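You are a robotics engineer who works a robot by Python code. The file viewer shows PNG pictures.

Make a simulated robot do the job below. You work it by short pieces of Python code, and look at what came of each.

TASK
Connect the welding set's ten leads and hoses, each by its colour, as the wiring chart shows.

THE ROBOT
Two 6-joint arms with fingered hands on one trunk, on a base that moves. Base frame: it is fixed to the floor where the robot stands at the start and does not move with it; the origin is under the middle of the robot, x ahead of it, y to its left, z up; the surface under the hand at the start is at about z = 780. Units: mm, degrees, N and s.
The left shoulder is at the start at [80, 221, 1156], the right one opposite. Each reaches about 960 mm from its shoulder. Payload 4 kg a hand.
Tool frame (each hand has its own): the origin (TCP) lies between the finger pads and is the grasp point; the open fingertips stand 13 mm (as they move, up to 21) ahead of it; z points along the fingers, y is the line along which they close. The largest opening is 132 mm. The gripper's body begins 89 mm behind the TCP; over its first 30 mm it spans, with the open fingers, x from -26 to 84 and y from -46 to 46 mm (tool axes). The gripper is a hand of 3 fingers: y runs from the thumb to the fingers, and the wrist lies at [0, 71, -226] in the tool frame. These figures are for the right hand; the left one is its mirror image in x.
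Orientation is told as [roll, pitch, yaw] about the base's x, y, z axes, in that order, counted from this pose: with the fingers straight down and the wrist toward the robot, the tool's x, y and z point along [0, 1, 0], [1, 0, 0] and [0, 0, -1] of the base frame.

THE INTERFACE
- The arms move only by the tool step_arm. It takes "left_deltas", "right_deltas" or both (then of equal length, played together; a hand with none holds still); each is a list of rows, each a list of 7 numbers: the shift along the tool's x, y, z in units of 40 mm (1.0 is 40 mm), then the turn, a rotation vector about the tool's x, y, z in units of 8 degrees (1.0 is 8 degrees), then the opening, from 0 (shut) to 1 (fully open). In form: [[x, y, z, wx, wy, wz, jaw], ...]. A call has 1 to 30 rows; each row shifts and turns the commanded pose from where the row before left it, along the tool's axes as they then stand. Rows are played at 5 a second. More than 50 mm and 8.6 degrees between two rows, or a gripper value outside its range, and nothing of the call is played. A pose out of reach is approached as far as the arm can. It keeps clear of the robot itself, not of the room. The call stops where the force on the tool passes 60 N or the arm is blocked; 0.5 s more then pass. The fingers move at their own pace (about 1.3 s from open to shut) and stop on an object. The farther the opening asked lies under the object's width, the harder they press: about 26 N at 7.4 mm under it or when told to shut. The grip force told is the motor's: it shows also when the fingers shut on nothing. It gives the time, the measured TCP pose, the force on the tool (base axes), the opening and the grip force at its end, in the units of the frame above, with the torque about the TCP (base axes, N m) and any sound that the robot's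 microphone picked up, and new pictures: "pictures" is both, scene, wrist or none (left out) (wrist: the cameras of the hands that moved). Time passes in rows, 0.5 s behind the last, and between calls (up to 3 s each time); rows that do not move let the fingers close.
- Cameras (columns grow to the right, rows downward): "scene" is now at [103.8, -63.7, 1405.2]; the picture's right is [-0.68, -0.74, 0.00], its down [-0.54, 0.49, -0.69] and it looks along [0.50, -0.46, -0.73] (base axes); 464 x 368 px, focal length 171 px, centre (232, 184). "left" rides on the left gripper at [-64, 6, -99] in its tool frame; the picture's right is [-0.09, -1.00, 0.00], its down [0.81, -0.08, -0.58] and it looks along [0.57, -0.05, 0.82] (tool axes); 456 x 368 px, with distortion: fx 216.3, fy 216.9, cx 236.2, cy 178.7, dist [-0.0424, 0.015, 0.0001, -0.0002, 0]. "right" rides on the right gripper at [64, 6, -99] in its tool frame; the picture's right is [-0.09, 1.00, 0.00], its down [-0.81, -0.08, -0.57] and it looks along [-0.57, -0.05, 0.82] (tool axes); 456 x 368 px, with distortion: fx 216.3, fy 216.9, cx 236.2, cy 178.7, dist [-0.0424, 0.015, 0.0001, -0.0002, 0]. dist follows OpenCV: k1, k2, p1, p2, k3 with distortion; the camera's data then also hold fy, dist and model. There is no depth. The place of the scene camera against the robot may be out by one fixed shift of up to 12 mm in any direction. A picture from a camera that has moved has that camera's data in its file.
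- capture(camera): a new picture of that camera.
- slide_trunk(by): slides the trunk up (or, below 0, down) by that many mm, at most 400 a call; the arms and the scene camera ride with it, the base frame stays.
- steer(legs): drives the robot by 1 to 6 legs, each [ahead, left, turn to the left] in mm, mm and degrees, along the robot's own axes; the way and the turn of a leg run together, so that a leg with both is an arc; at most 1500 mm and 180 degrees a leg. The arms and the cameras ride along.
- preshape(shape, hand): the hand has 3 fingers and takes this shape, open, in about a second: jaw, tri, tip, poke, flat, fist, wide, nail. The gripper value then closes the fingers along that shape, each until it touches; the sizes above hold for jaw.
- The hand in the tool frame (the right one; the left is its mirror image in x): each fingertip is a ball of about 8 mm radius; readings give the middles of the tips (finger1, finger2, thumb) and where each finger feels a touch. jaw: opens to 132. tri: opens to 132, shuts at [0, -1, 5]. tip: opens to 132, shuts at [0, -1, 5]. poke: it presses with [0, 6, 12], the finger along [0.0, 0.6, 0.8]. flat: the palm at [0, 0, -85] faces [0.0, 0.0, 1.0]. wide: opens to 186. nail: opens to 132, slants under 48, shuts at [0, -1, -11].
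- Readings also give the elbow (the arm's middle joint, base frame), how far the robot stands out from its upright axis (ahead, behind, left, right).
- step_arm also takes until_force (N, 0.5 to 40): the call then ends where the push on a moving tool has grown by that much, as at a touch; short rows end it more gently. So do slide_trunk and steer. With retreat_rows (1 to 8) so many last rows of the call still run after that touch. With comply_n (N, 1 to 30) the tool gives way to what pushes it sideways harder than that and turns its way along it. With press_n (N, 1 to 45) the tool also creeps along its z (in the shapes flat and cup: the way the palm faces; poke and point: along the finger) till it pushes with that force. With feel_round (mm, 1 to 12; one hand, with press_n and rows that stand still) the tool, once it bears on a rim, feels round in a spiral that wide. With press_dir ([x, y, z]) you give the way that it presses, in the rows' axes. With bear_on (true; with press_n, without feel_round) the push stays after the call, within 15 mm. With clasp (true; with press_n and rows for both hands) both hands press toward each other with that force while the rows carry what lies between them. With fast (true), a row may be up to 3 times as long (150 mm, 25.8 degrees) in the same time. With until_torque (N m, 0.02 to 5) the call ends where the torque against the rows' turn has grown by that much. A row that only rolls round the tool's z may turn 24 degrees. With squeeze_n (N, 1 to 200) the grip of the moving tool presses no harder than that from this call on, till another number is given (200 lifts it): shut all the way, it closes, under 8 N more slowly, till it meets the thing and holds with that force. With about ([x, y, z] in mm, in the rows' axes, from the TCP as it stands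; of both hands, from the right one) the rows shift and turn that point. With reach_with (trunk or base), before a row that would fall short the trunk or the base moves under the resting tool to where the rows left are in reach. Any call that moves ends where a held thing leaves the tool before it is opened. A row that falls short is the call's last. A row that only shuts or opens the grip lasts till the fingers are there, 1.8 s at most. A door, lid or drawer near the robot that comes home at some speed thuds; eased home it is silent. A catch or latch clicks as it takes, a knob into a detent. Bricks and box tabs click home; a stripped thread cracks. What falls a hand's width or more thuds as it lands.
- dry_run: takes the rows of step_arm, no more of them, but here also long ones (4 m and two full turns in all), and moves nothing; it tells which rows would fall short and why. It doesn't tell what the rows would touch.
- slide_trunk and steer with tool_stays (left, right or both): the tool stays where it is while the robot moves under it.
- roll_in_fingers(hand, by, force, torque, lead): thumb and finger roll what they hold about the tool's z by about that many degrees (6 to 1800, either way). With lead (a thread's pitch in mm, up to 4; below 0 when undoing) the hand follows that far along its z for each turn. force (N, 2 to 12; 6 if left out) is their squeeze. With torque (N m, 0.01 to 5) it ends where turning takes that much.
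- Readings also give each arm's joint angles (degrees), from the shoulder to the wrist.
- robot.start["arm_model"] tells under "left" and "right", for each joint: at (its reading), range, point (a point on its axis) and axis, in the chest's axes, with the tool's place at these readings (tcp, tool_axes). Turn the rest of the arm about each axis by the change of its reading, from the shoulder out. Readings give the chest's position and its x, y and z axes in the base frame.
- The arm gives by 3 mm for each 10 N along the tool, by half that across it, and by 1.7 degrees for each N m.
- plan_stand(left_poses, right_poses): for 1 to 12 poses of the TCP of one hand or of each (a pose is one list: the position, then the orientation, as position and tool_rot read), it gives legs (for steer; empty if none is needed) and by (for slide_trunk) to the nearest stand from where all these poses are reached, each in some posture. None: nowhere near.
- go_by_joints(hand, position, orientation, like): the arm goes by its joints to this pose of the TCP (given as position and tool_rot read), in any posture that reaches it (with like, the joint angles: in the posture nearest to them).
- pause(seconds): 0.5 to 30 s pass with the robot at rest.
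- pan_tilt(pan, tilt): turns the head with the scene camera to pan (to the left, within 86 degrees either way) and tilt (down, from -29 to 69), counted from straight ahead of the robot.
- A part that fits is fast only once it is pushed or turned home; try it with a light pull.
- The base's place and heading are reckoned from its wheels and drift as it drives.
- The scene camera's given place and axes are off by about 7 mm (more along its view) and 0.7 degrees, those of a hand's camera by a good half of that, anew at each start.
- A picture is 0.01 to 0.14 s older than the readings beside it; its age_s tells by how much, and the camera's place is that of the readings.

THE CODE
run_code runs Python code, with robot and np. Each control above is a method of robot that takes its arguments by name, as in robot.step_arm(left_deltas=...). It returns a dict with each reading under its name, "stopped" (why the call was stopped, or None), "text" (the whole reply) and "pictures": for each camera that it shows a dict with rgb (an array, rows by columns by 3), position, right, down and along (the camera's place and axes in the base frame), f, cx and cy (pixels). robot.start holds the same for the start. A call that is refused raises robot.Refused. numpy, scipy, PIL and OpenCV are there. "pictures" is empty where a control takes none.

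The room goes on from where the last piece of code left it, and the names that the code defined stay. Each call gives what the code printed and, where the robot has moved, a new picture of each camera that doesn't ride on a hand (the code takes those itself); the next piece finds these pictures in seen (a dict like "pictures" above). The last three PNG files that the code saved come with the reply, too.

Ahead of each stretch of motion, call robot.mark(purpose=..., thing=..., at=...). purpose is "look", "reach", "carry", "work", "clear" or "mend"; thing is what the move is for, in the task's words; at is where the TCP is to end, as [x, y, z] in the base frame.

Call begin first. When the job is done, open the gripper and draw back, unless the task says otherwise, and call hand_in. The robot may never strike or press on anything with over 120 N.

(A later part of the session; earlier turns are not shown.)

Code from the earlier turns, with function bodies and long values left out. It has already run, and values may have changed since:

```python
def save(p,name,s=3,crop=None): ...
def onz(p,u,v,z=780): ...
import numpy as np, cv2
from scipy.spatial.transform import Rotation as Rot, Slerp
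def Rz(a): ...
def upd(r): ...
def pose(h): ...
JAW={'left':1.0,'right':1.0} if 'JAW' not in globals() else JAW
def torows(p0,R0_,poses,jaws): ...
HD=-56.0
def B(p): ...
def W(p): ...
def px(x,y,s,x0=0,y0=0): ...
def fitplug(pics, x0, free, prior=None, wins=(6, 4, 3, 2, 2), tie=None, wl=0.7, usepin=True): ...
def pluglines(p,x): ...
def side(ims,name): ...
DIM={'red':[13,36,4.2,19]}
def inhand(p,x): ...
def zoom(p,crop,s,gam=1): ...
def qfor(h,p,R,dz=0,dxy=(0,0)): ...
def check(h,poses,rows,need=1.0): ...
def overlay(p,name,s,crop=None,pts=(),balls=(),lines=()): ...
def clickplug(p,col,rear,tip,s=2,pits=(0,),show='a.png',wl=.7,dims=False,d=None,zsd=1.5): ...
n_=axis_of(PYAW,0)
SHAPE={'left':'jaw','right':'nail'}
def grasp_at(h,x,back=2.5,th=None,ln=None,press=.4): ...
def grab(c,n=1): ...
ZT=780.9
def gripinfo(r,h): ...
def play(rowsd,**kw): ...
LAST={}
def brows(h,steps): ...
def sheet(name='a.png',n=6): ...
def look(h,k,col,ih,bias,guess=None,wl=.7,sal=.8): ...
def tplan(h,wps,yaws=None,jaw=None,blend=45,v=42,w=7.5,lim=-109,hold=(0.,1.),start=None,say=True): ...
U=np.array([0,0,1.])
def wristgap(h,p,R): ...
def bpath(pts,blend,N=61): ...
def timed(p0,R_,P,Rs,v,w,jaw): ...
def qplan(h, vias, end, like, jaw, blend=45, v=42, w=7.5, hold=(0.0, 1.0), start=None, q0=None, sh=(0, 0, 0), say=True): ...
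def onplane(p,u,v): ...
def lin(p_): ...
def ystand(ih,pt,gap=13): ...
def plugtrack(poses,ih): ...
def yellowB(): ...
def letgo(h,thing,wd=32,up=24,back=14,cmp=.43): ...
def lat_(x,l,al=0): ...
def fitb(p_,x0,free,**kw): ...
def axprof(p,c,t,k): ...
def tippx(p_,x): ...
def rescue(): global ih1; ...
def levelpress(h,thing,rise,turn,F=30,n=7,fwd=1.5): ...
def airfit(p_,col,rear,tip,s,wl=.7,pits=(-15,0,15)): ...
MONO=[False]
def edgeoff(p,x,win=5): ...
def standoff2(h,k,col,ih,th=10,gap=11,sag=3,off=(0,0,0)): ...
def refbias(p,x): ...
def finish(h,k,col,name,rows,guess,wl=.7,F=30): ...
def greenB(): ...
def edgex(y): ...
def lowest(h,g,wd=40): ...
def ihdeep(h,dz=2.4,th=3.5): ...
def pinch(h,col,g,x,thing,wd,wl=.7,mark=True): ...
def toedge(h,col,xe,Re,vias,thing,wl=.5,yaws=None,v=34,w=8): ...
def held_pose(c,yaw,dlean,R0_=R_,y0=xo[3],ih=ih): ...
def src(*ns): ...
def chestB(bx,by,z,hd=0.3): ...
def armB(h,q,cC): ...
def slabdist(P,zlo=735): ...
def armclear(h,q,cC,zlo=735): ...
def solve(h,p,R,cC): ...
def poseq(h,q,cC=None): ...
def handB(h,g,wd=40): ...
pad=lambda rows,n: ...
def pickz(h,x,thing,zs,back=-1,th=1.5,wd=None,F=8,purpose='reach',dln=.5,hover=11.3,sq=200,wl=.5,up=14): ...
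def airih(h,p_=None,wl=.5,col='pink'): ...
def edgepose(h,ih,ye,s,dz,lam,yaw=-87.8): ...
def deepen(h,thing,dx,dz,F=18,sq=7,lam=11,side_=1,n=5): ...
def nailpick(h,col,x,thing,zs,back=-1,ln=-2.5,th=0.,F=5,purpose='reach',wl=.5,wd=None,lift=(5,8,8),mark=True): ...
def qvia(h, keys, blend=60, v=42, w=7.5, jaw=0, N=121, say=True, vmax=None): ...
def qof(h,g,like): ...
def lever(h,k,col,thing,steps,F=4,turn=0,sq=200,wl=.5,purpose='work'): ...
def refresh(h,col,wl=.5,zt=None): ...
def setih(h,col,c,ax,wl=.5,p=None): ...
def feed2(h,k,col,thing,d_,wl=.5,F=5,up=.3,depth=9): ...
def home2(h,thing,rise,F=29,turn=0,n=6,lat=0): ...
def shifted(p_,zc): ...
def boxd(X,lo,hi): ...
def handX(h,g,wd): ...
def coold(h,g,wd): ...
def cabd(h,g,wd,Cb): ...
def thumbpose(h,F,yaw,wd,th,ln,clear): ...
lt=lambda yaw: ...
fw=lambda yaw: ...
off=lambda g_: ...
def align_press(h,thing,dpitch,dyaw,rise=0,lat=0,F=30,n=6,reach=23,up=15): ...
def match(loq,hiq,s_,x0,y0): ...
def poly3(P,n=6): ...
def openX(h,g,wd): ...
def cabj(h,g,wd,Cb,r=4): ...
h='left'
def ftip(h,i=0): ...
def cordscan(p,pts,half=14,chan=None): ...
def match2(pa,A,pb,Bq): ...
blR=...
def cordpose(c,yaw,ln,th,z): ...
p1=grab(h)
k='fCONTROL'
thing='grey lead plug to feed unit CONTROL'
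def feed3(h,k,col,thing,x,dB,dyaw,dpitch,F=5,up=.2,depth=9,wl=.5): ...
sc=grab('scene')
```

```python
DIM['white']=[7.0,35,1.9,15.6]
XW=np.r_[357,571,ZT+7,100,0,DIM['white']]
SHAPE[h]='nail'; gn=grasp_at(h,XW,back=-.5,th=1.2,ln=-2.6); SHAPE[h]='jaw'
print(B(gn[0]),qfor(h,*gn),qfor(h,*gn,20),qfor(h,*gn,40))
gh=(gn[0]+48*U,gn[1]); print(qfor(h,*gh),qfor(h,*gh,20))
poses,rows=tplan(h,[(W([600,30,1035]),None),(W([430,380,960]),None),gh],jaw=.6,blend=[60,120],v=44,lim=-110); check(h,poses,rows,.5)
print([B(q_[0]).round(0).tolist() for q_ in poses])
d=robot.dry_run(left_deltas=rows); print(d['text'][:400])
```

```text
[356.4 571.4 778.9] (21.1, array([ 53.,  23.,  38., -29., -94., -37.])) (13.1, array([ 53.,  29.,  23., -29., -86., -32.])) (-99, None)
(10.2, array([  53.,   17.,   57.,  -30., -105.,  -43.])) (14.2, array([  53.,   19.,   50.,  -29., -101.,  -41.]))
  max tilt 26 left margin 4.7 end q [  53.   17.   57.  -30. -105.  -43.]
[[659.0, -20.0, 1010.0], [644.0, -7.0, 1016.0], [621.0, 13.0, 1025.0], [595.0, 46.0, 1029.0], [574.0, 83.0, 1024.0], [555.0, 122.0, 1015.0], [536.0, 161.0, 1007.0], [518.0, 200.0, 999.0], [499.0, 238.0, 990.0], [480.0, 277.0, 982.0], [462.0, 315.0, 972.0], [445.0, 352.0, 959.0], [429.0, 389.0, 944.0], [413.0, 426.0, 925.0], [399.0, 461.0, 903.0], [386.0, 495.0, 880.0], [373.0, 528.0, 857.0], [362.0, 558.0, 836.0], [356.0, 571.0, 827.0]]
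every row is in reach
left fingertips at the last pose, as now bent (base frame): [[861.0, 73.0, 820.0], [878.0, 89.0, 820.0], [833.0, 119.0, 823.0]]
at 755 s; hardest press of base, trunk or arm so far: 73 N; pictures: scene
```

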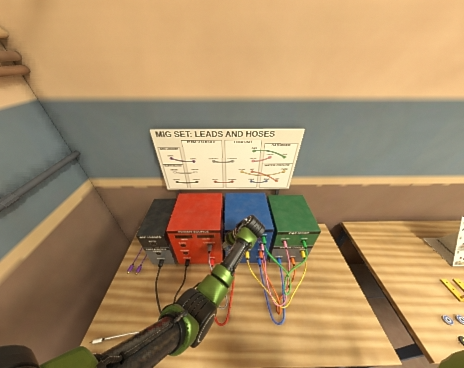

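```python
for i,r_ in enumerate(rows): r_[6]=36/132 if i<5 else 1.
thing='white lead plug'
robot.mark(purpose='reach',thing=thing,at=gn[0].round().tolist())
r=play({h:rows}); assert not r['stopped']
r=robot.preshape(shape='nail',hand=h); upd(r); SHAPE[h]='nail'; JAW[h]=1
p=grab(h); save(p,'a.png',2)
```

```text
t 759.6 stopped: None {}
  left [852.2, 97.3, 826.1] [1.0, 2.5, -46.3] F [-0.6, -0.8, -0.2] M [-0.01, -0.02, 0.04] w 131.7 g 0.1 q [  52.8   16.6   57.6  -29.4 -105.1  -43. ]
  >> left joints allow a turn about the tool's z of: [120.0, -220.0]
  >> hardest press of base, trunk or arm so far: 73 N
  >> stops so far: 2
at 761 s; hardest press of base, trunk or arm so far: 73 N; pictures: scene, a.png
```

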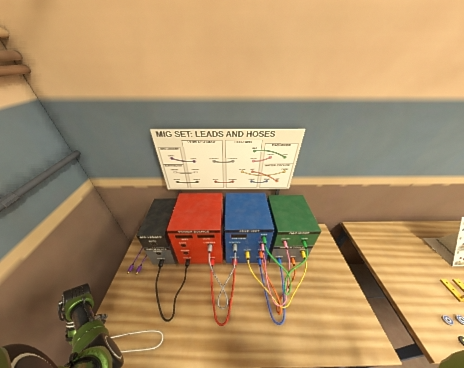

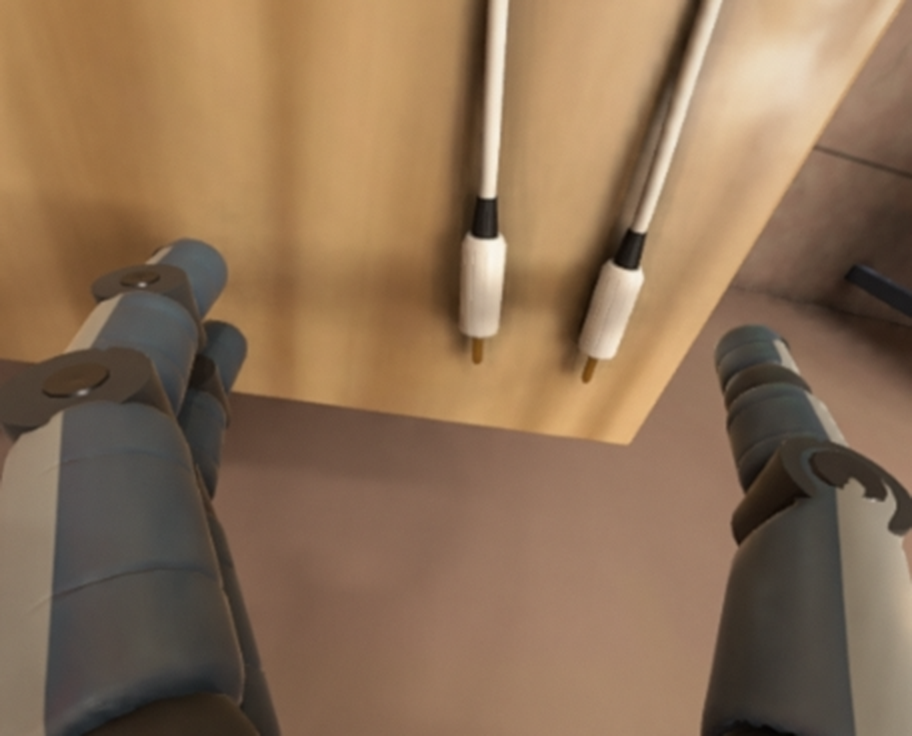

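```python
W1=clickplug(p,'white',(485,240),(477,363),2,d=[7.1,35,1.9,15.6],dims=True,wl=.5,show='a.png')
W2=clickplug(p,'white',(627,268),(586,383),2,d=[7.1,35,1.9,15.6],dims=True,wl=.5,show='b.png')
pW=p; print(B(onz(p,*px(628,443,2),ZT)),B(onz(p,*px(900,5,2),ZT)))
```

```text
white [357.2 569.4 788.  102.3   0.    7.   34.7   1.9  15.8] err 0.07 click length 48.4
white [310.1 567.8 788.   97.9   0.    7.1  34.7   1.8  16.1] err 0.07 click length 49.9
[264.9 636.5 780.9] [270.5 468.5 780.9]
at 761 s; hardest press of base, trunk or arm so far: 73 N; pictures: a.png, b.png
```

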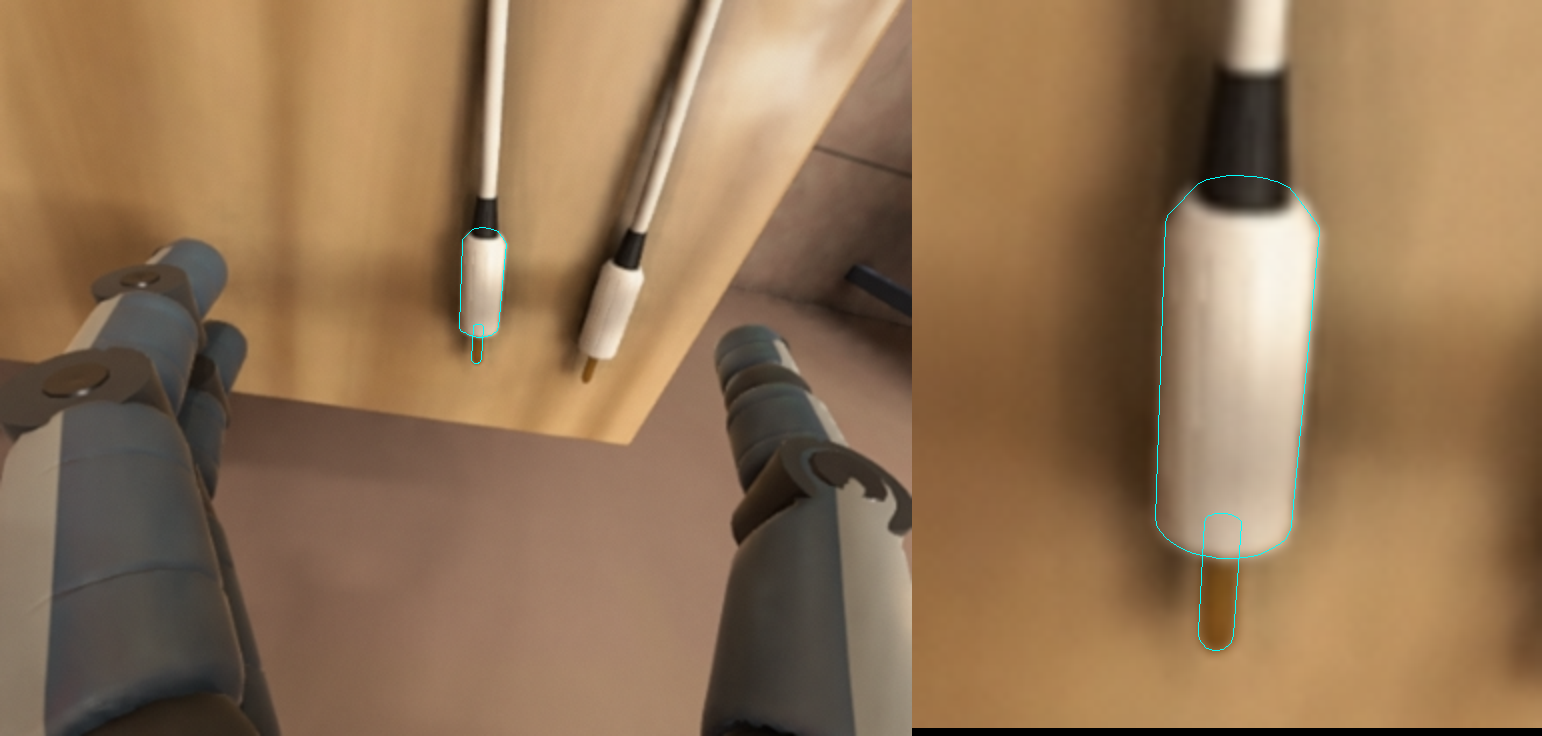

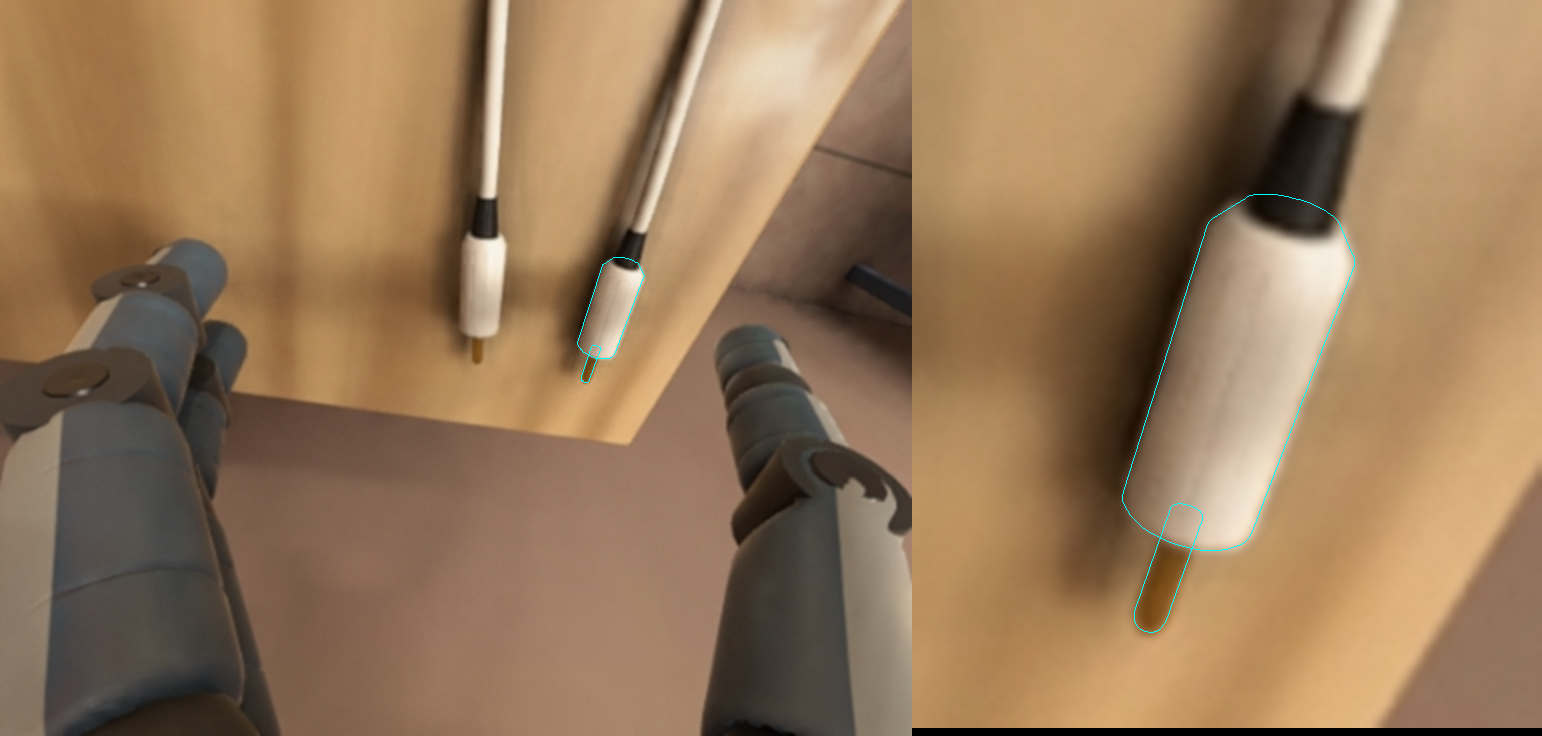

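```python
DIM['white']=[7.0,34.7,1.9,15.8]
X=W1.copy(); X[2]=ZT+7; X[5:]=DIM['white']
gn=grasp_at(h,X,back=-.5,th=1.2,ln=-2.6); gh=(gn[0]+13*U,gn[1]); p0,R_=pose(h)
fr=[.06,.14,.24,.36,.52,.72,.9,1]; Rs=Slerp([0,1],Rot.from_matrix([R_,gh[1]]))(fr).as_matrix()
poses=[(p0+(gh[0]-p0)*f_,R) for f_,R in zip(fr,Rs)]; rows=torows(p0,R_,poses,[23/132]*8); check(h,poses,rows,.5)
r=play({h:rows}); p=grab(h); X2,e=fitplug([p],X,[0,1,3],wins=(6,4,3,2),wl=.5); print(X2,e); X3,e=fitplug([p],X2,range(5),wins=(3,2,2),wl=.5); print(X3,e); gripinfo(r,h)
side([overlay(p,None,2),overlay(p,None,6,(170,80,310,220),lines=pluglines(p,X2))],'a.png')
```

```text
left margin 10.5 end q [ 53.  21.  45. -28. -98. -37.]
t 763.4 stopped: None {}
  left [850.1, 102.5, 792.2] [1.0, 2.8, -43.9] F [0.3, -0.5, 0.8] M [-0.02, -0.02, 0.01] w 22.9 g 0.1 q [ 53.6  20.6  45.3 -28.  -98.8 -37.7]
  >> left joints allow a turn about the tool's z of: [120.0, -220.0]
  >> hardest press of base, trunk or arm so far: 73 N
  >> stops so far: 2
[357.1 569.3 787.9 102.4   0.    7.   34.7   1.9  15.8] 0.21359415074016022
[357.6 568.1 789.7 102.6  -0.8   7.   34.7   1.9  15.8] 0.12422967660150541
  t 763.4 width 22.9 tips [[-12.1, 19.1, -11.2], [12.0, 18.6, -11.5], [-0.5, -19.5, -12.5]] touch None F [ 0.6 -0.   0.8] M [ 1. -3.  1.]
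at 763 s; hardest press of base, trunk or arm so far: 73 N; pictures: scene, a.png
```

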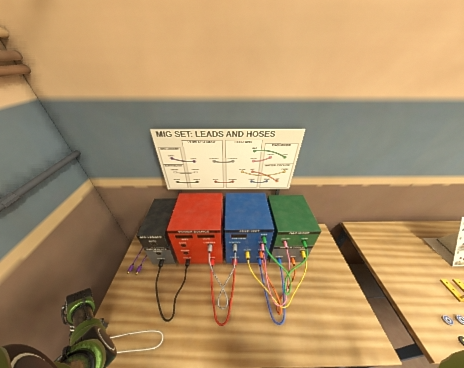

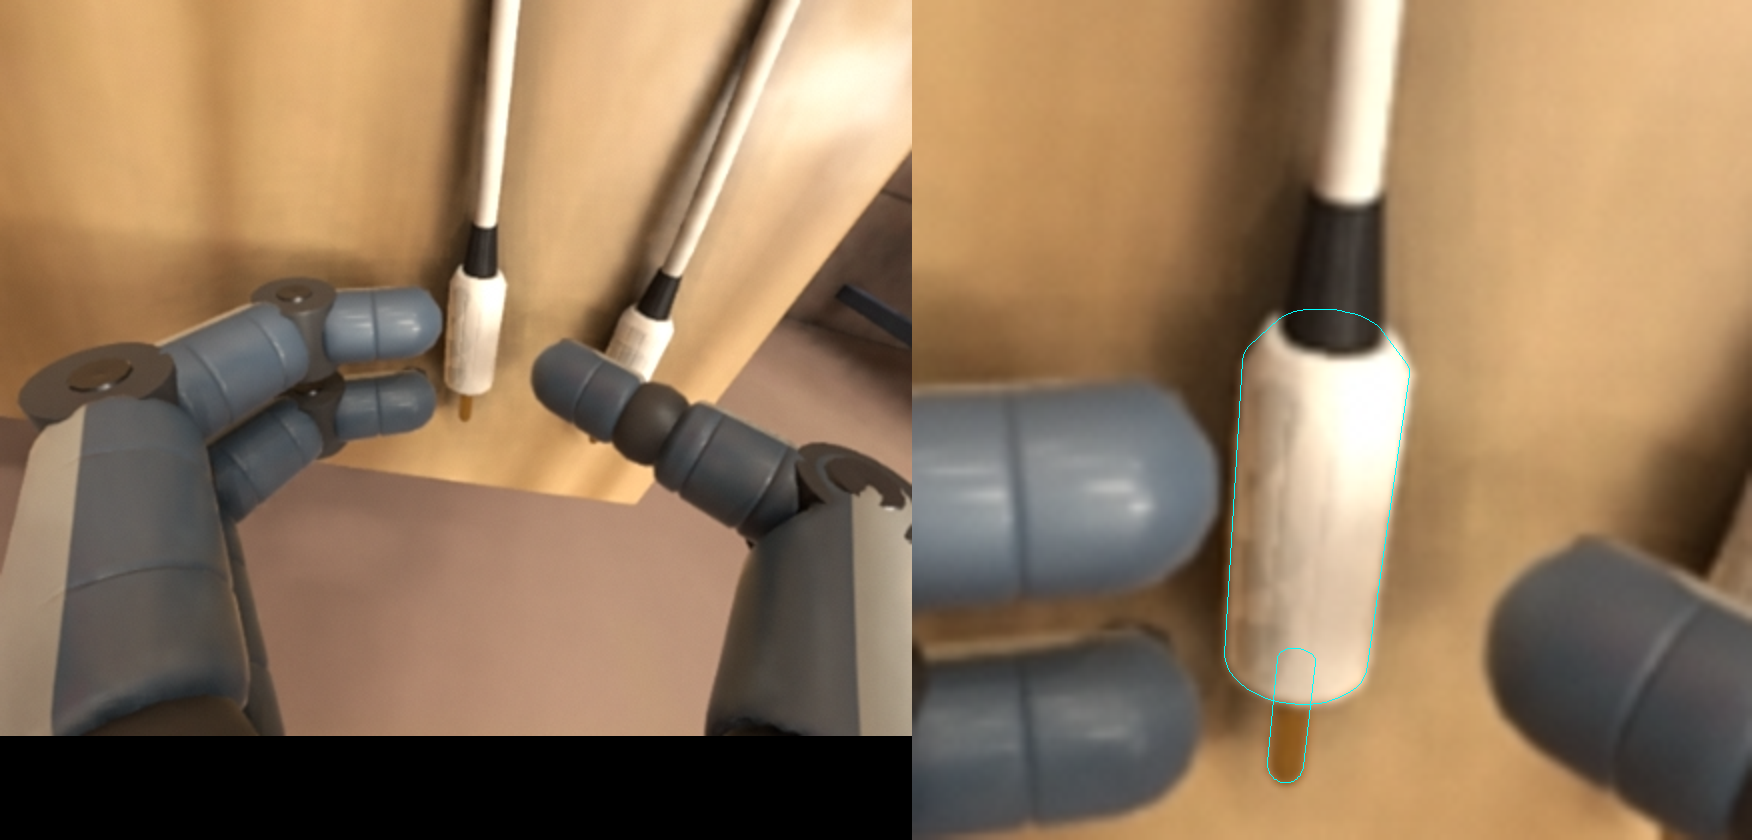

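```python
gn=grasp_at(h,X2,back=-.5,th=1.2,ln=-2.6); gq=(gn[0]-1*U,gn[1])
ax2=np.array([np.r_[W2[:2]+fw(W2[3])*s,ZT+7,7] for s in np.linspace(-15,15,7)])
print(cabd(h,gq,23,ax2),cabd(h,gq,14,ax2))
if cabd(h,gq,23,ax2)[0]>0:
    r,ih=nailpick(h,'white',X2,thing,zs=ZT-.5,back=-.5,th=1.2,ln=-2.6); print([ftip(h,i) for i in range(3)])
    p=LAST['pics'][-1][0]; side([overlay(p,None,2),overlay(p,None,6,(170,110,310,250),lines=LAST['pics'][-1][1])],'a.png')
```

```text
(0.1, 41) (2.4, 41)
left margin 17.2 end q [ 53.  23.  39. -27. -96. -35.]
t 764.4 stopped: None {}
  left [850.4, 101.5, 780.2] [1.4, 2.7, -43.4] F [-0.2, -0.1, -0.2] M [-0.03, -0.01, 0.02] w 22.9 g 0.1 q [ 53.3  22.4  39.9 -27.6 -95.7 -35.1]
  >> left joints allow a turn about the tool's z of: [130.0, -220.0]
  >> hardest press of base, trunk or arm so far: 73 N
  >> stops so far: 2
  before [356.7 570.5 780.2] aim [356.5 569.7 780.1] [-0.6 -0.  -7.9]
t 766.2 stopped: None {}
  left [851.2, 101.9, 776.9] [1.5, 2.7, -43.4] F [-1.1, -0.6, 3.2] M [-0.07, 0.0, 0.03] w 10.6 g 25.6 q [ 53.4  23.4  37.7 -27.5 -94.5 -34.5]
  >> left_mean force: [-0.26, 0.07, 3.45]
  >> left_touch: [[-12.6, 9.0, -9.5], [11.2, 7.6, -10.0], [-0.7, -5.9, -12.2]]
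  >> right_mean force: [0.04, 0.11, 0.2]
  >> left joints allow a turn about the tool's z of: [130.0, -220.0]
  >> hardest press of base, trunk or arm so far: 73 N
  >> stops so far: 2
  t 766.2 width 10.6 tips [[-11.2, 12.9, -11.5], [12.1, 11.6, -11.0], [-0.4, -12.0, -14.3]] touch [[-12.6, 9.0, -9.5], [11.2, 7.6, -10.0], [-0.7, -5.9, -12.2]] F [-0.1 -1.2  3.2] M [-4. -6.  3.]
  bench [356.8 571.4 776.9]
  gripped [356.3 568.1 789.1 103.8   0. ] err 0.16 [ -2.1  -1.4 -12. ] [99.9 -2.1  2.7]
  bias [1.4 1.2]
[array([372.2, 562.3, 787.7]), array([365.8, 584.8, 787.9]), array([345.7, 567.4, 792. ])]
at 766 s; hardest press of base, trunk or arm so far: 73 N; pictures: scene, a.png
```

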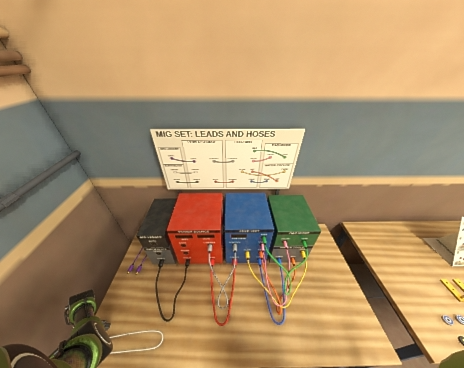

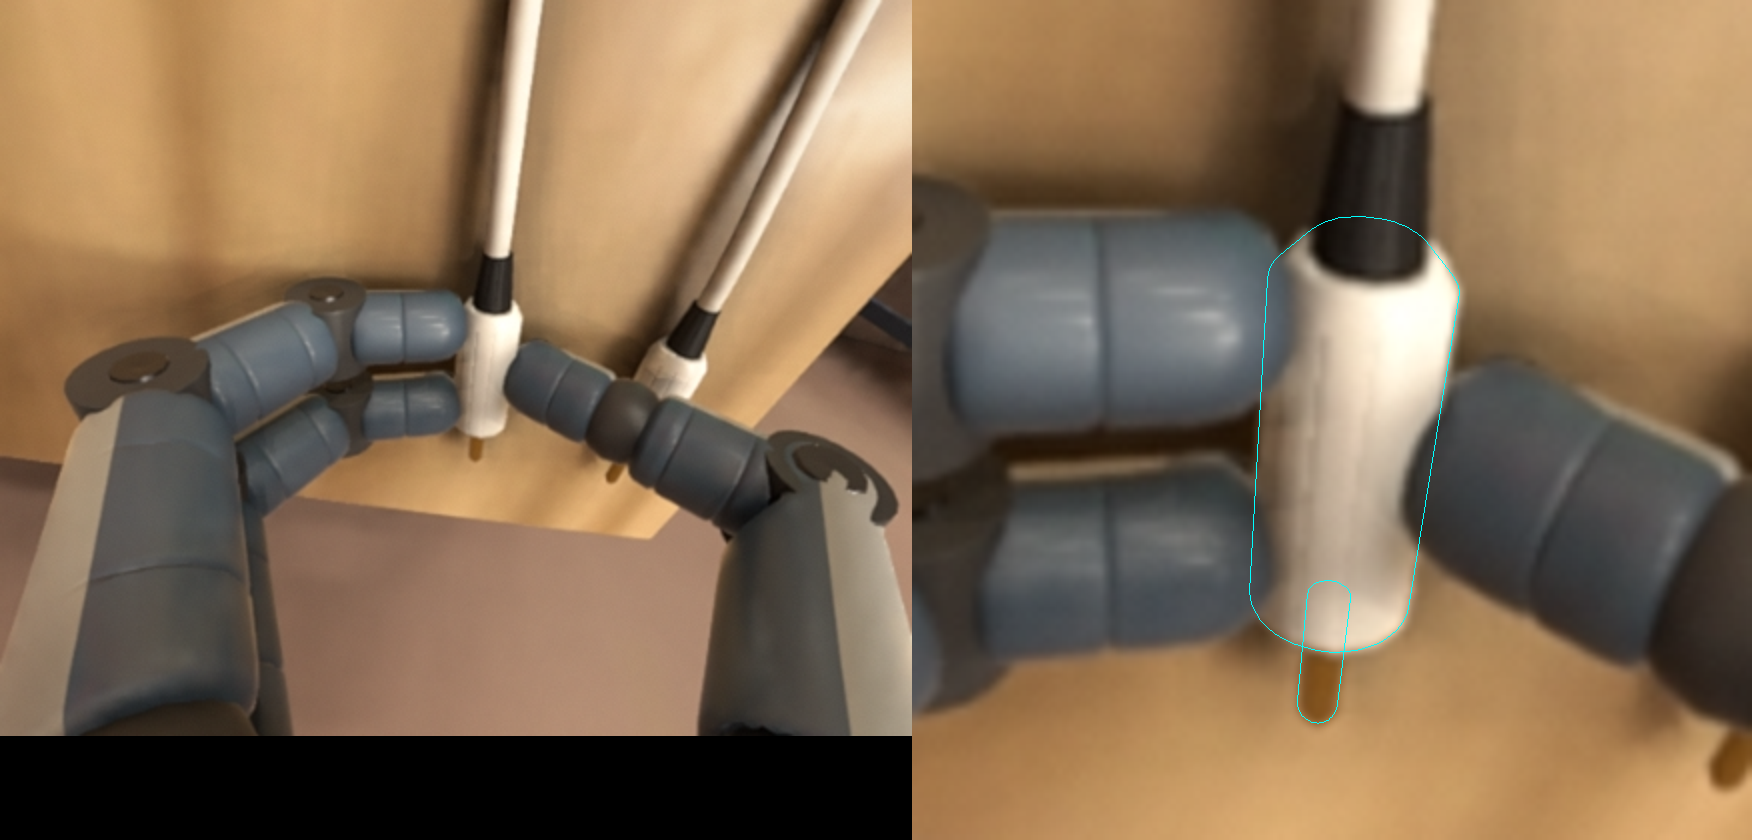

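```python
p0,R_=pose(h); a=np.r_[fw(103.5),0]; dn=(R_.T@-U).tolist()
robot.mark(purpose='mend',thing=thing,at=(p0-Rz(HD)@a*2.3).round().tolist())
rows=brows(h,[(0,0,0,20),tuple(-a*2.3+[0,0,1.2])+(20,)])
r=play({h:rows}); pb=grab(h); xb,e=fitplug([pb],X2,[0,1,3],wins=(6,4,3,2),wl=.5); print(xb,e,inhand(pb,xb)[0],B(pose(h)[0]))
side([overlay(pb,None,2),overlay(pb,None,6,(170,110,310,250),lines=pluglines(pb,xb))],'a.png')
```

```text
t 767.8 stopped: None {}
  left [848.3, 98.9, 776.6] [1.5, 2.7, -43.4] F [0.3, 1.7, 1.8] M [-0.02, -0.05, 0.03] w 21.0 g 0.0 q [ 53.1  22.7  38.8 -27.4 -95.  -34.5]
  >> left_touch: [[-12.0, 18.4, -4.0], [11.0, 17.5, -4.7], -]
  >> left joints allow a turn about the tool's z of: [130.0, -220.0]
  >> hardest press of base, trunk or arm so far: 73 N
  >> stops so far: 2
[356.5 568.4 787.9 103.6   0.    7.   34.7   1.9  15.8] 0.16218843817511347 [  1.4  -1.4 -11.2] [357.6 567.5 776.6]
at 768 s; hardest press of base, trunk or arm so far: 73 N; pictures: scene, a.png
```

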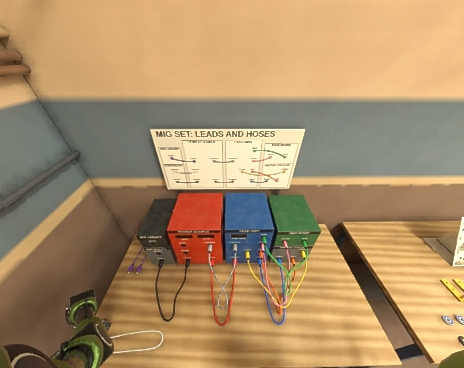

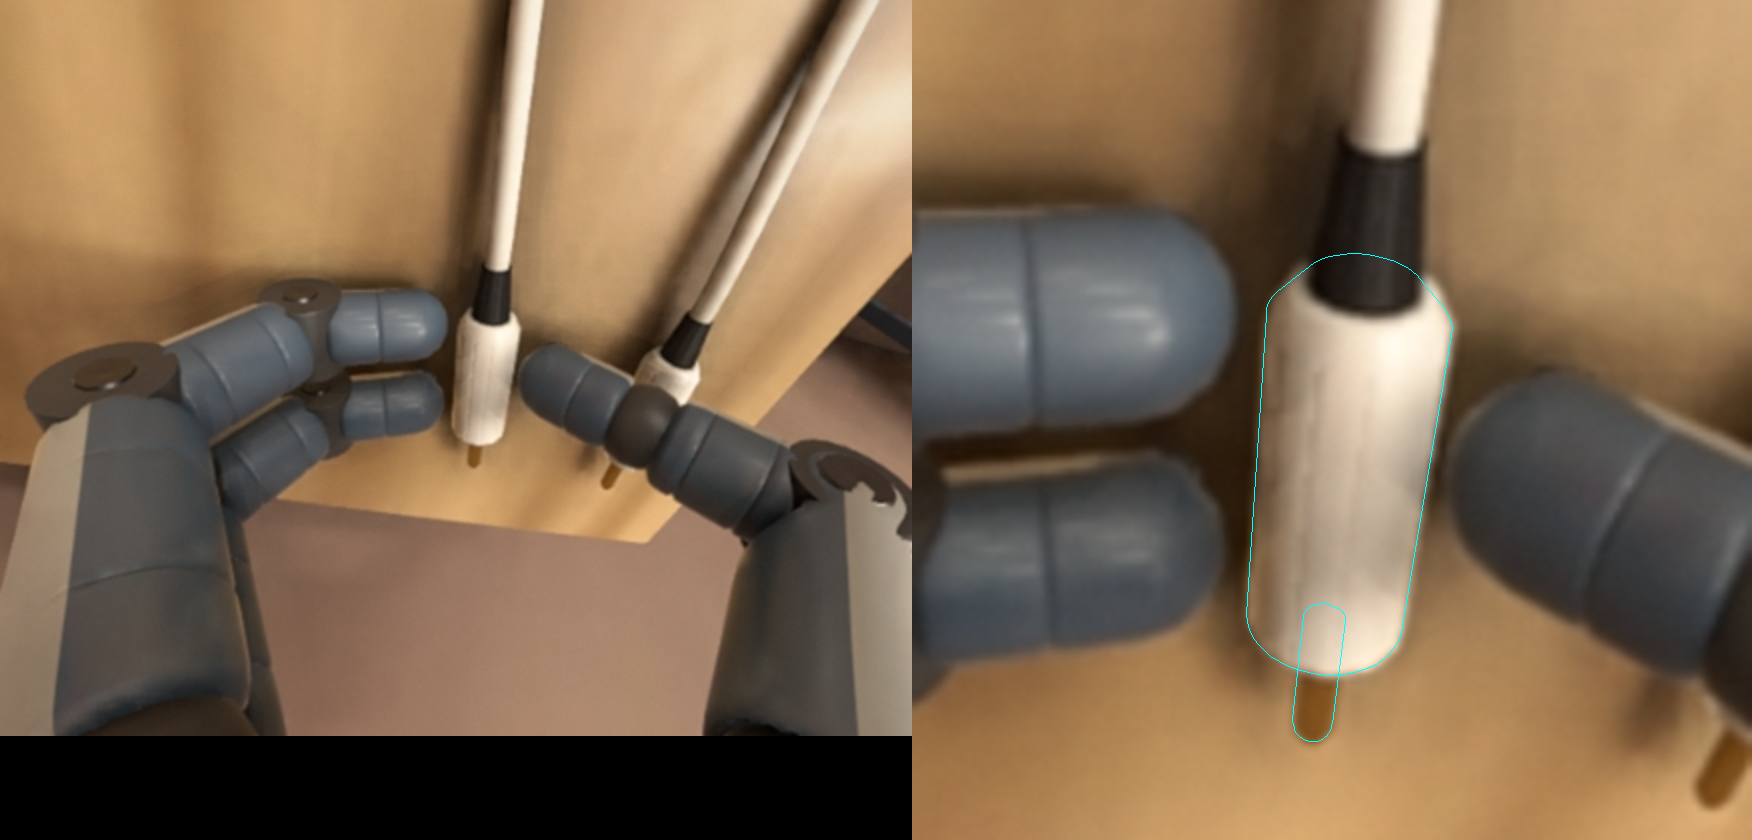

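```python
rows=[list(R_.T@Rz(HD)@a*.5/40)+[0,0,0,20/132],[0,0,0,0,0,0,0],[0,0,0,0,0,0,0]]
robot.mark(purpose='reach',thing=thing,at=pose(h)[0].round().tolist())
r=play({h:rows},press_n=5,press_dir=dn,squeeze_n=200); gripinfo(r,h); pg=grab(h)
xo,e=fitplug([pg],xb,range(4),wins=(6,5,3,2,2),prior={2:.25},wl=.5); ih=inhand(pg,xo); print('  gripped',xo[:5],'err %.2f'%e,ih[0],ih[1]*100)
LAST.clear(); LAST.update(pics=[(pg,pluglines(pg,xo))],ih=ih,xo=xo,bias=refbias(pg,xo))
k='pSENSE'; thing='white lead plug to power source SENSE'
g,ihg=standoff2(h,k,'white',ih,th=10,gap=11,sag=3,off=(0,-1.5,1)); print(B(g[0]),qfor(h,*g),wristgap(h,*g),wristgap(h,g[0]+27*n_,g[1]))
for th in (9,10,11,12):
    g_,_=standoff2(h,k,'white',ih,th=th,gap=-15.8,sag=0); print(th,wristgap(h,*g_),cabd(h,g_,11,blR))
sheet(n=1)
```

```text
t 769.2 stopped: None {}
  left [848.4, 98.7, 776.1] [1.3, 2.7, -43.4] F [-0.7, -1.6, 3.4] M [-0.01, -0.02, 0.0] w 11.2 g 25.9 q [ 53.2  22.8  38.5 -27.4 -94.9 -34.6]
  >> left_mean force: [-0.15, -0.31, 5.82]
  >> left_touch: [[-11.7, 9.6, -9.4], [10.6, 7.8, -10.2], [-0.4, -6.4, -12.8]]
  >> right_mean force: [-0.2, -0.05, 0.05]
  >> left joints allow a turn about the tool's z of: [130.0, -220.0]
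  >> hardest press of base, trunk or arm so far: 73 N
  >> stops so far: 2
  t 769.2 width 11.2 tips [[-12.2, 13.0, -12.0], [11.9, 12.2, -11.8], [-0.2, -11.8, -14.7]] touch [[-11.7, 9.6, -9.4], [10.6, 7.8, -10.2], [-0.4, -6.4, -12.8]] F [ 0.9 -1.5  3.4] M [ 1. -2.  0.]
  gripped [357.1 568.2 788.6 104.7   0. ] err 0.20 [  1.1  -1.1 -12.5] [99.9 -3.6  2.6]
  bias [1.2 1.3]
[661.8 242.6 888. ] (32.4, array([ -5.,  14.,  72., -42., -83., -77.])) (np.float64(38.70953083794038), np.float64(1109.6594785899613)) (np.float64(10.88082890547932), np.float64(1109.6592736608723))
9 (np.float64(7.990890807880618), np.float64(1111.753072738334)) (54.9, 18)
10 (np.float64(11.585892226623223), np.float64(1110.5018578202023)) (54.1, 18)
11 (np.float64(15.147239279902877), np.float64(1109.188284354207)) (53.4, 18)
12 (np.float64(18.674018382419447), np.float64(1107.8127526110318)) (52.6, 18)
at 769 s; hardest press of base, trunk or arm so far: 73 N; pictures: scene, a.png
```

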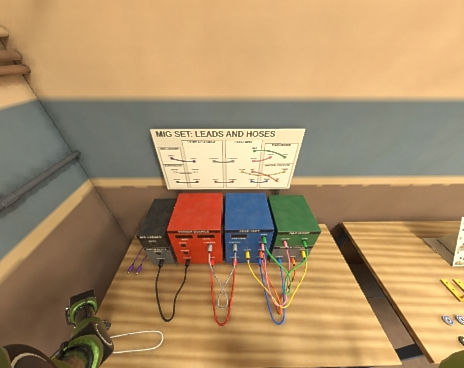

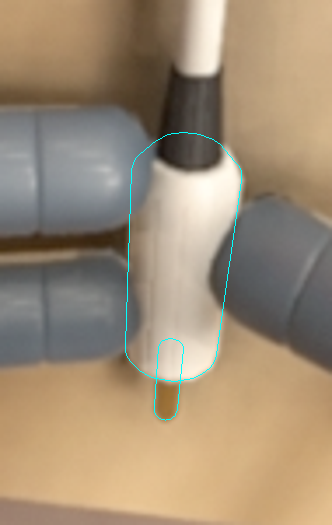

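```python
g,ihg=standoff2(h,k,'white',ih,th=7.5,gap=11,sag=3,off=(0,-1.5,1))
vias=[(W([362,556,830]),None),(W([405,515,912]),None),(W([500,465,945]),None),(W([595,360,945]),None),(g[0]-n_*36+12*U,None)]
poses,rows=tplan(h,vias+[g],jaw=0,blend=[30,50,60,60,22],v=30,lim=-110,hold=(.1,.92)); check(h,poses,rows,.5)
print([(B(q_[0]).round(0).tolist(),round(wristgap(h,*q_)[0])) for q_ in poses])
robot.mark(purpose='carry',thing=thing,at=g[0].round().tolist())
r=play({h:rows[:4]}); gripinfo(r,h); p=grab(h); x,ih1,e=airih(h,p,col='white')
sc=grab('scene'); side([overlay(p,None,2,lines=pluglines(p,x)),zoom(sc,(50,230,200,368),6,.9)],'a.png')
```

```text
max tilt 10 left margin 5.1 end q [ -5.  15.  71. -41. -84. -79.]
[([359.0, 564.0, 790.0], 192), ([362.0, 558.0, 818.0], 192), ([370.0, 548.0, 845.0], 190), ([382.0, 537.0, 868.0], 188), ([396.0, 525.0, 891.0], 186), ([415.0, 512.0, 909.0], 174), ([437.0, 498.0, 922.0], 159), ([461.0, 485.0, 931.0], 143), ([483.0, 472.0, 937.0], 121), ([503.0, 456.0, 942.0], 102), ([523.0, 438.0, 944.0], 86), ([542.0, 419.0, 945.0], 74), ([560.0, 398.0, 945.0], 66), ([578.0, 375.0, 943.0], 62), ([592.0, 350.0, 938.0], 61), ([603.0, 324.0, 931.0], 63), ([611.0, 298.0, 922.0], 69), ([617.0, 271.0, 912.0], 71), ([628.0, 247.0, 902.0], 63), ([650.0, 242.0, 893.0], 41), ([661.0, 243.0, 889.0], 30)]
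t 771.3 stopped: None {}
  left [835.3, 63.3, 867.4] [7.1, -2.6, -50.4] F [-0.2, -0.2, -0.5] M [0.02, -0.01, 0.02] w 10.6 g 25.7 q [  47.2    6.    79.8  -30.4 -109.1  -43.4]
  >> left_touch: [[-10.9, 8.2, -11.5], [10.7, 6.8, -11.2], [-0.3, -5.7, -12.1]]
  >> left joints allow a turn about the tool's z of: [120.0, -20.0]
  >> hardest press of base, trunk or arm so far: 73 N
  >> stops so far: 2
  t 771.3 width 10.6 tips [[-12.2, 13.0, -12.0], [11.9, 12.2, -11.8], [-0.2, -11.2, -13.8]] touch [[-10.9, 8.2, -11.5], [10.7, 6.8, -11.2], [-0.3, -5.7, -12.1]] F [ 0.1 -0.3 -0.5] M [2. 1. 2.]
  held [377.7 536.4 879.4  97.4   6.1] err 0.34 tip [373.5 569.1 882.9] in hand [  1.3  -1.4 -12.1] dpitch 0.6 res [ 0.   0.   0.1 -0.4  0. ]
at 771 s; hardest press of base, trunk or arm so far: 73 N; pictures: scene, a.png
```

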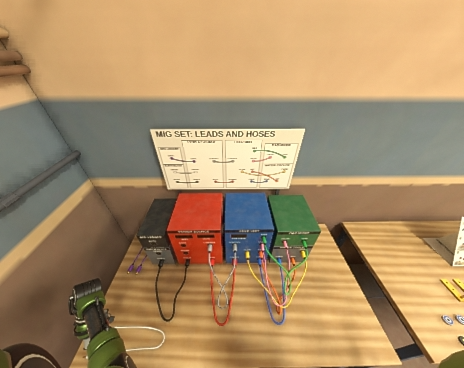

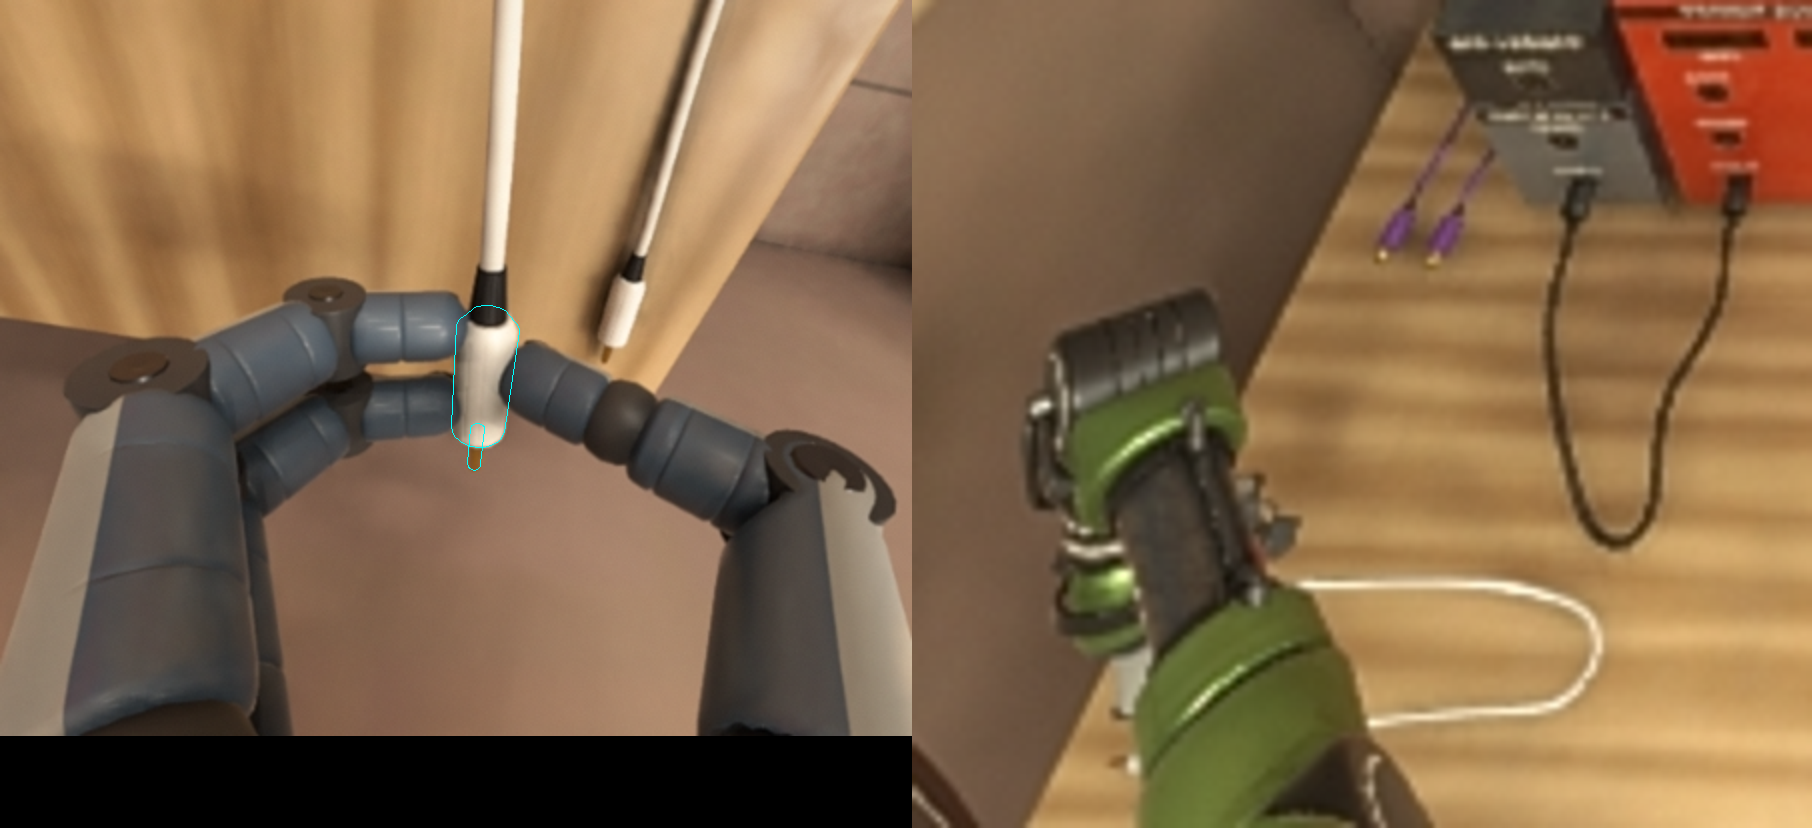

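```python
r=play({h:rows[4:12]}); gripinfo(r,h); p=grab(h); x,ih1,e=airih(h,p,col='white')
sc=grab('scene'); side([overlay(p,None,2,lines=pluglines(p,x)),zoom(sc,(50,230,200,368),6,.9)],'a.png')
```

```text
t 773.5 stopped: None {}
  left [829.7, -136.2, 942.6] [5.7, 1.0, -104.4] F [0.6, 0.7, -0.2] M [0.02, -0.02, 0.0] w 10.1 g 25.8 q [  18.7    8.    89.1  -41.3 -105.8  -74. ]
  >> left_touch: [[-10.4, 6.6, -11.2], [10.6, 6.3, -10.8], [0.5, -5.5, -11.9]]
  >> left joints allow a turn about the tool's z of: [90.0, -10.0]
  >> hardest press of base, trunk or arm so far: 73 N
  >> stops so far: 2
  t 773.5 width 10.1 tips [[-12.1, 12.2, -12.6], [11.9, 12.2, -11.8], [-0.2, -11.2, -13.8]] touch [[-10.4, 6.6, -11.2], [10.6, 6.3, -10.8], [0.5, -5.5, -11.9]] F [-0.2  0.9 -0.2] M [3. 1. 0.]
  held [540.3 421.6 953.9  43.9   4.8] err 0.21 tip [564.1 444.6 956.7] in hand [  1.2  -1.3 -12. ] dpitch 0.7 res [ 0.   0.   0.1 -0.3  0. ]
at 773 s; hardest press of base, trunk or arm so far: 73 N; pictures: scene, a.png
```

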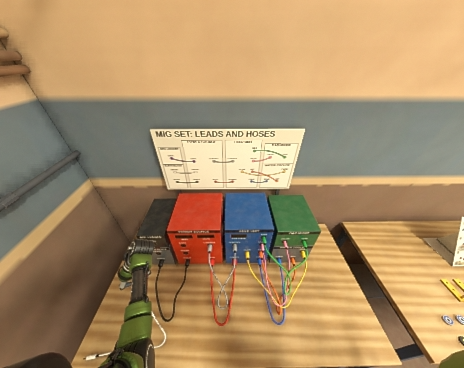

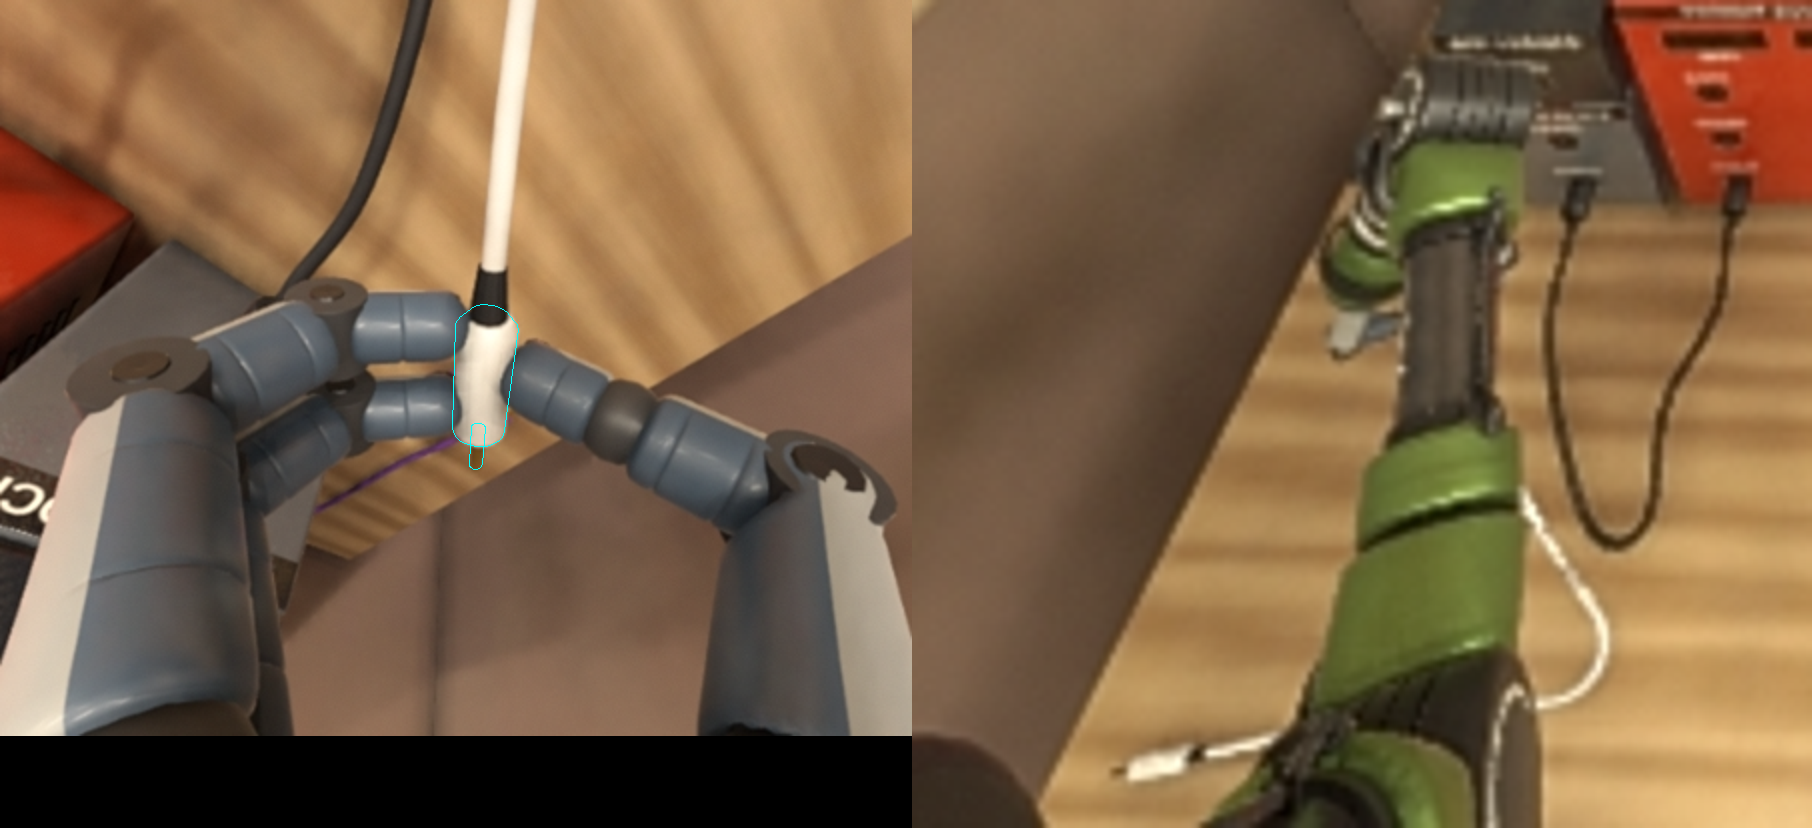

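```python
g,ihg=standoff2(h,k,'white',LAST['ih1'],th=7,gap=10,sag=.5,off=(0,-1.5,1))
poses,rows=tplan(h,[(W([595,355,945]),None),(g[0]-n_*36+12*U,None),g],jaw=0,blend=[60,22],v=30,lim=-110,hold=(0,.85)); check(h,poses,rows,.5)
print([(B(q_[0]).round(0).tolist(),round(wristgap(h,*q_)[0])) for q_ in poses])
r=play({h:rows}); gripinfo(r,h)
o=look(h,k,'white',LAST['ih'],LAST['bias'],ihg,.5); p=o[0]
sc=grab('scene'); side([overlay(p,None,2,lines=LAST['pics'][-1][1]),zoom(sc,(70,230,220,368),6,.9)],'a.png'); sheet('b.png',n=2)
```

```text
max tilt 0 left margin 9.4 end q [ -5.  15.  71. -41. -85. -80.]
[([550.0, 410.0, 942.0], 69), ([567.0, 389.0, 943.0], 61), ([583.0, 367.0, 942.0], 57), ([595.0, 342.0, 938.0], 57), ([605.0, 318.0, 931.0], 61), ([612.0, 293.0, 922.0], 67), ([619.0, 267.0, 913.0], 69), ([630.0, 245.0, 903.0], 61), ([651.0, 242.0, 895.0], 39), ([662.0, 242.0, 891.0], 28)]
t 776.0 stopped: None {}
  left [747.8, -335.0, 893.1] [7.2, 0.6, -146.1] F [-0.2, 0.6, -0.6] M [0.02, -0.01, -0.03] w 10.1 g 25.9 q [ -5.2  14.6  72.3 -41.1 -85.1 -79.6]
  >> left_touch: [[-10.1, 6.6, -11.0], [10.9, 6.7, -11.3], [-0.1, -5.9, -11.9]]
  >> left joints allow a turn about the tool's z of: [80.0, -270.0]
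  >> hardest press of base, trunk or arm so far: 73 N
  >> stops so far: 2
  t 776.0 width 10.1 tips [[-12.1, 12.2, -12.6], [11.9, 12.2, -11.8], [-0.2, -11.2, -13.8]] touch [[-10.1, 6.6, -11.0], [10.9, 6.7, -11.3], [-0.1, -5.9, -11.9]] F [-0.6  0.2 -0.6] M [ 2.  1. -3.]
  held [661.  242.  905.7   1.8   6.4] err 0.24 tip [693.9 243.  909.4] in hand [  1.2  -1.4 -12.1] dpitch 0.7 res [ 0.   0.   0.1 -0.3  0. ]
  socket [705.9 246.3 906. ] ring err 0.08 n 82 to go [12.   3.3 -3.4]
at 776 s; hardest press of base, trunk or arm so far: 73 N; pictures: scene, a.png, b.png
```

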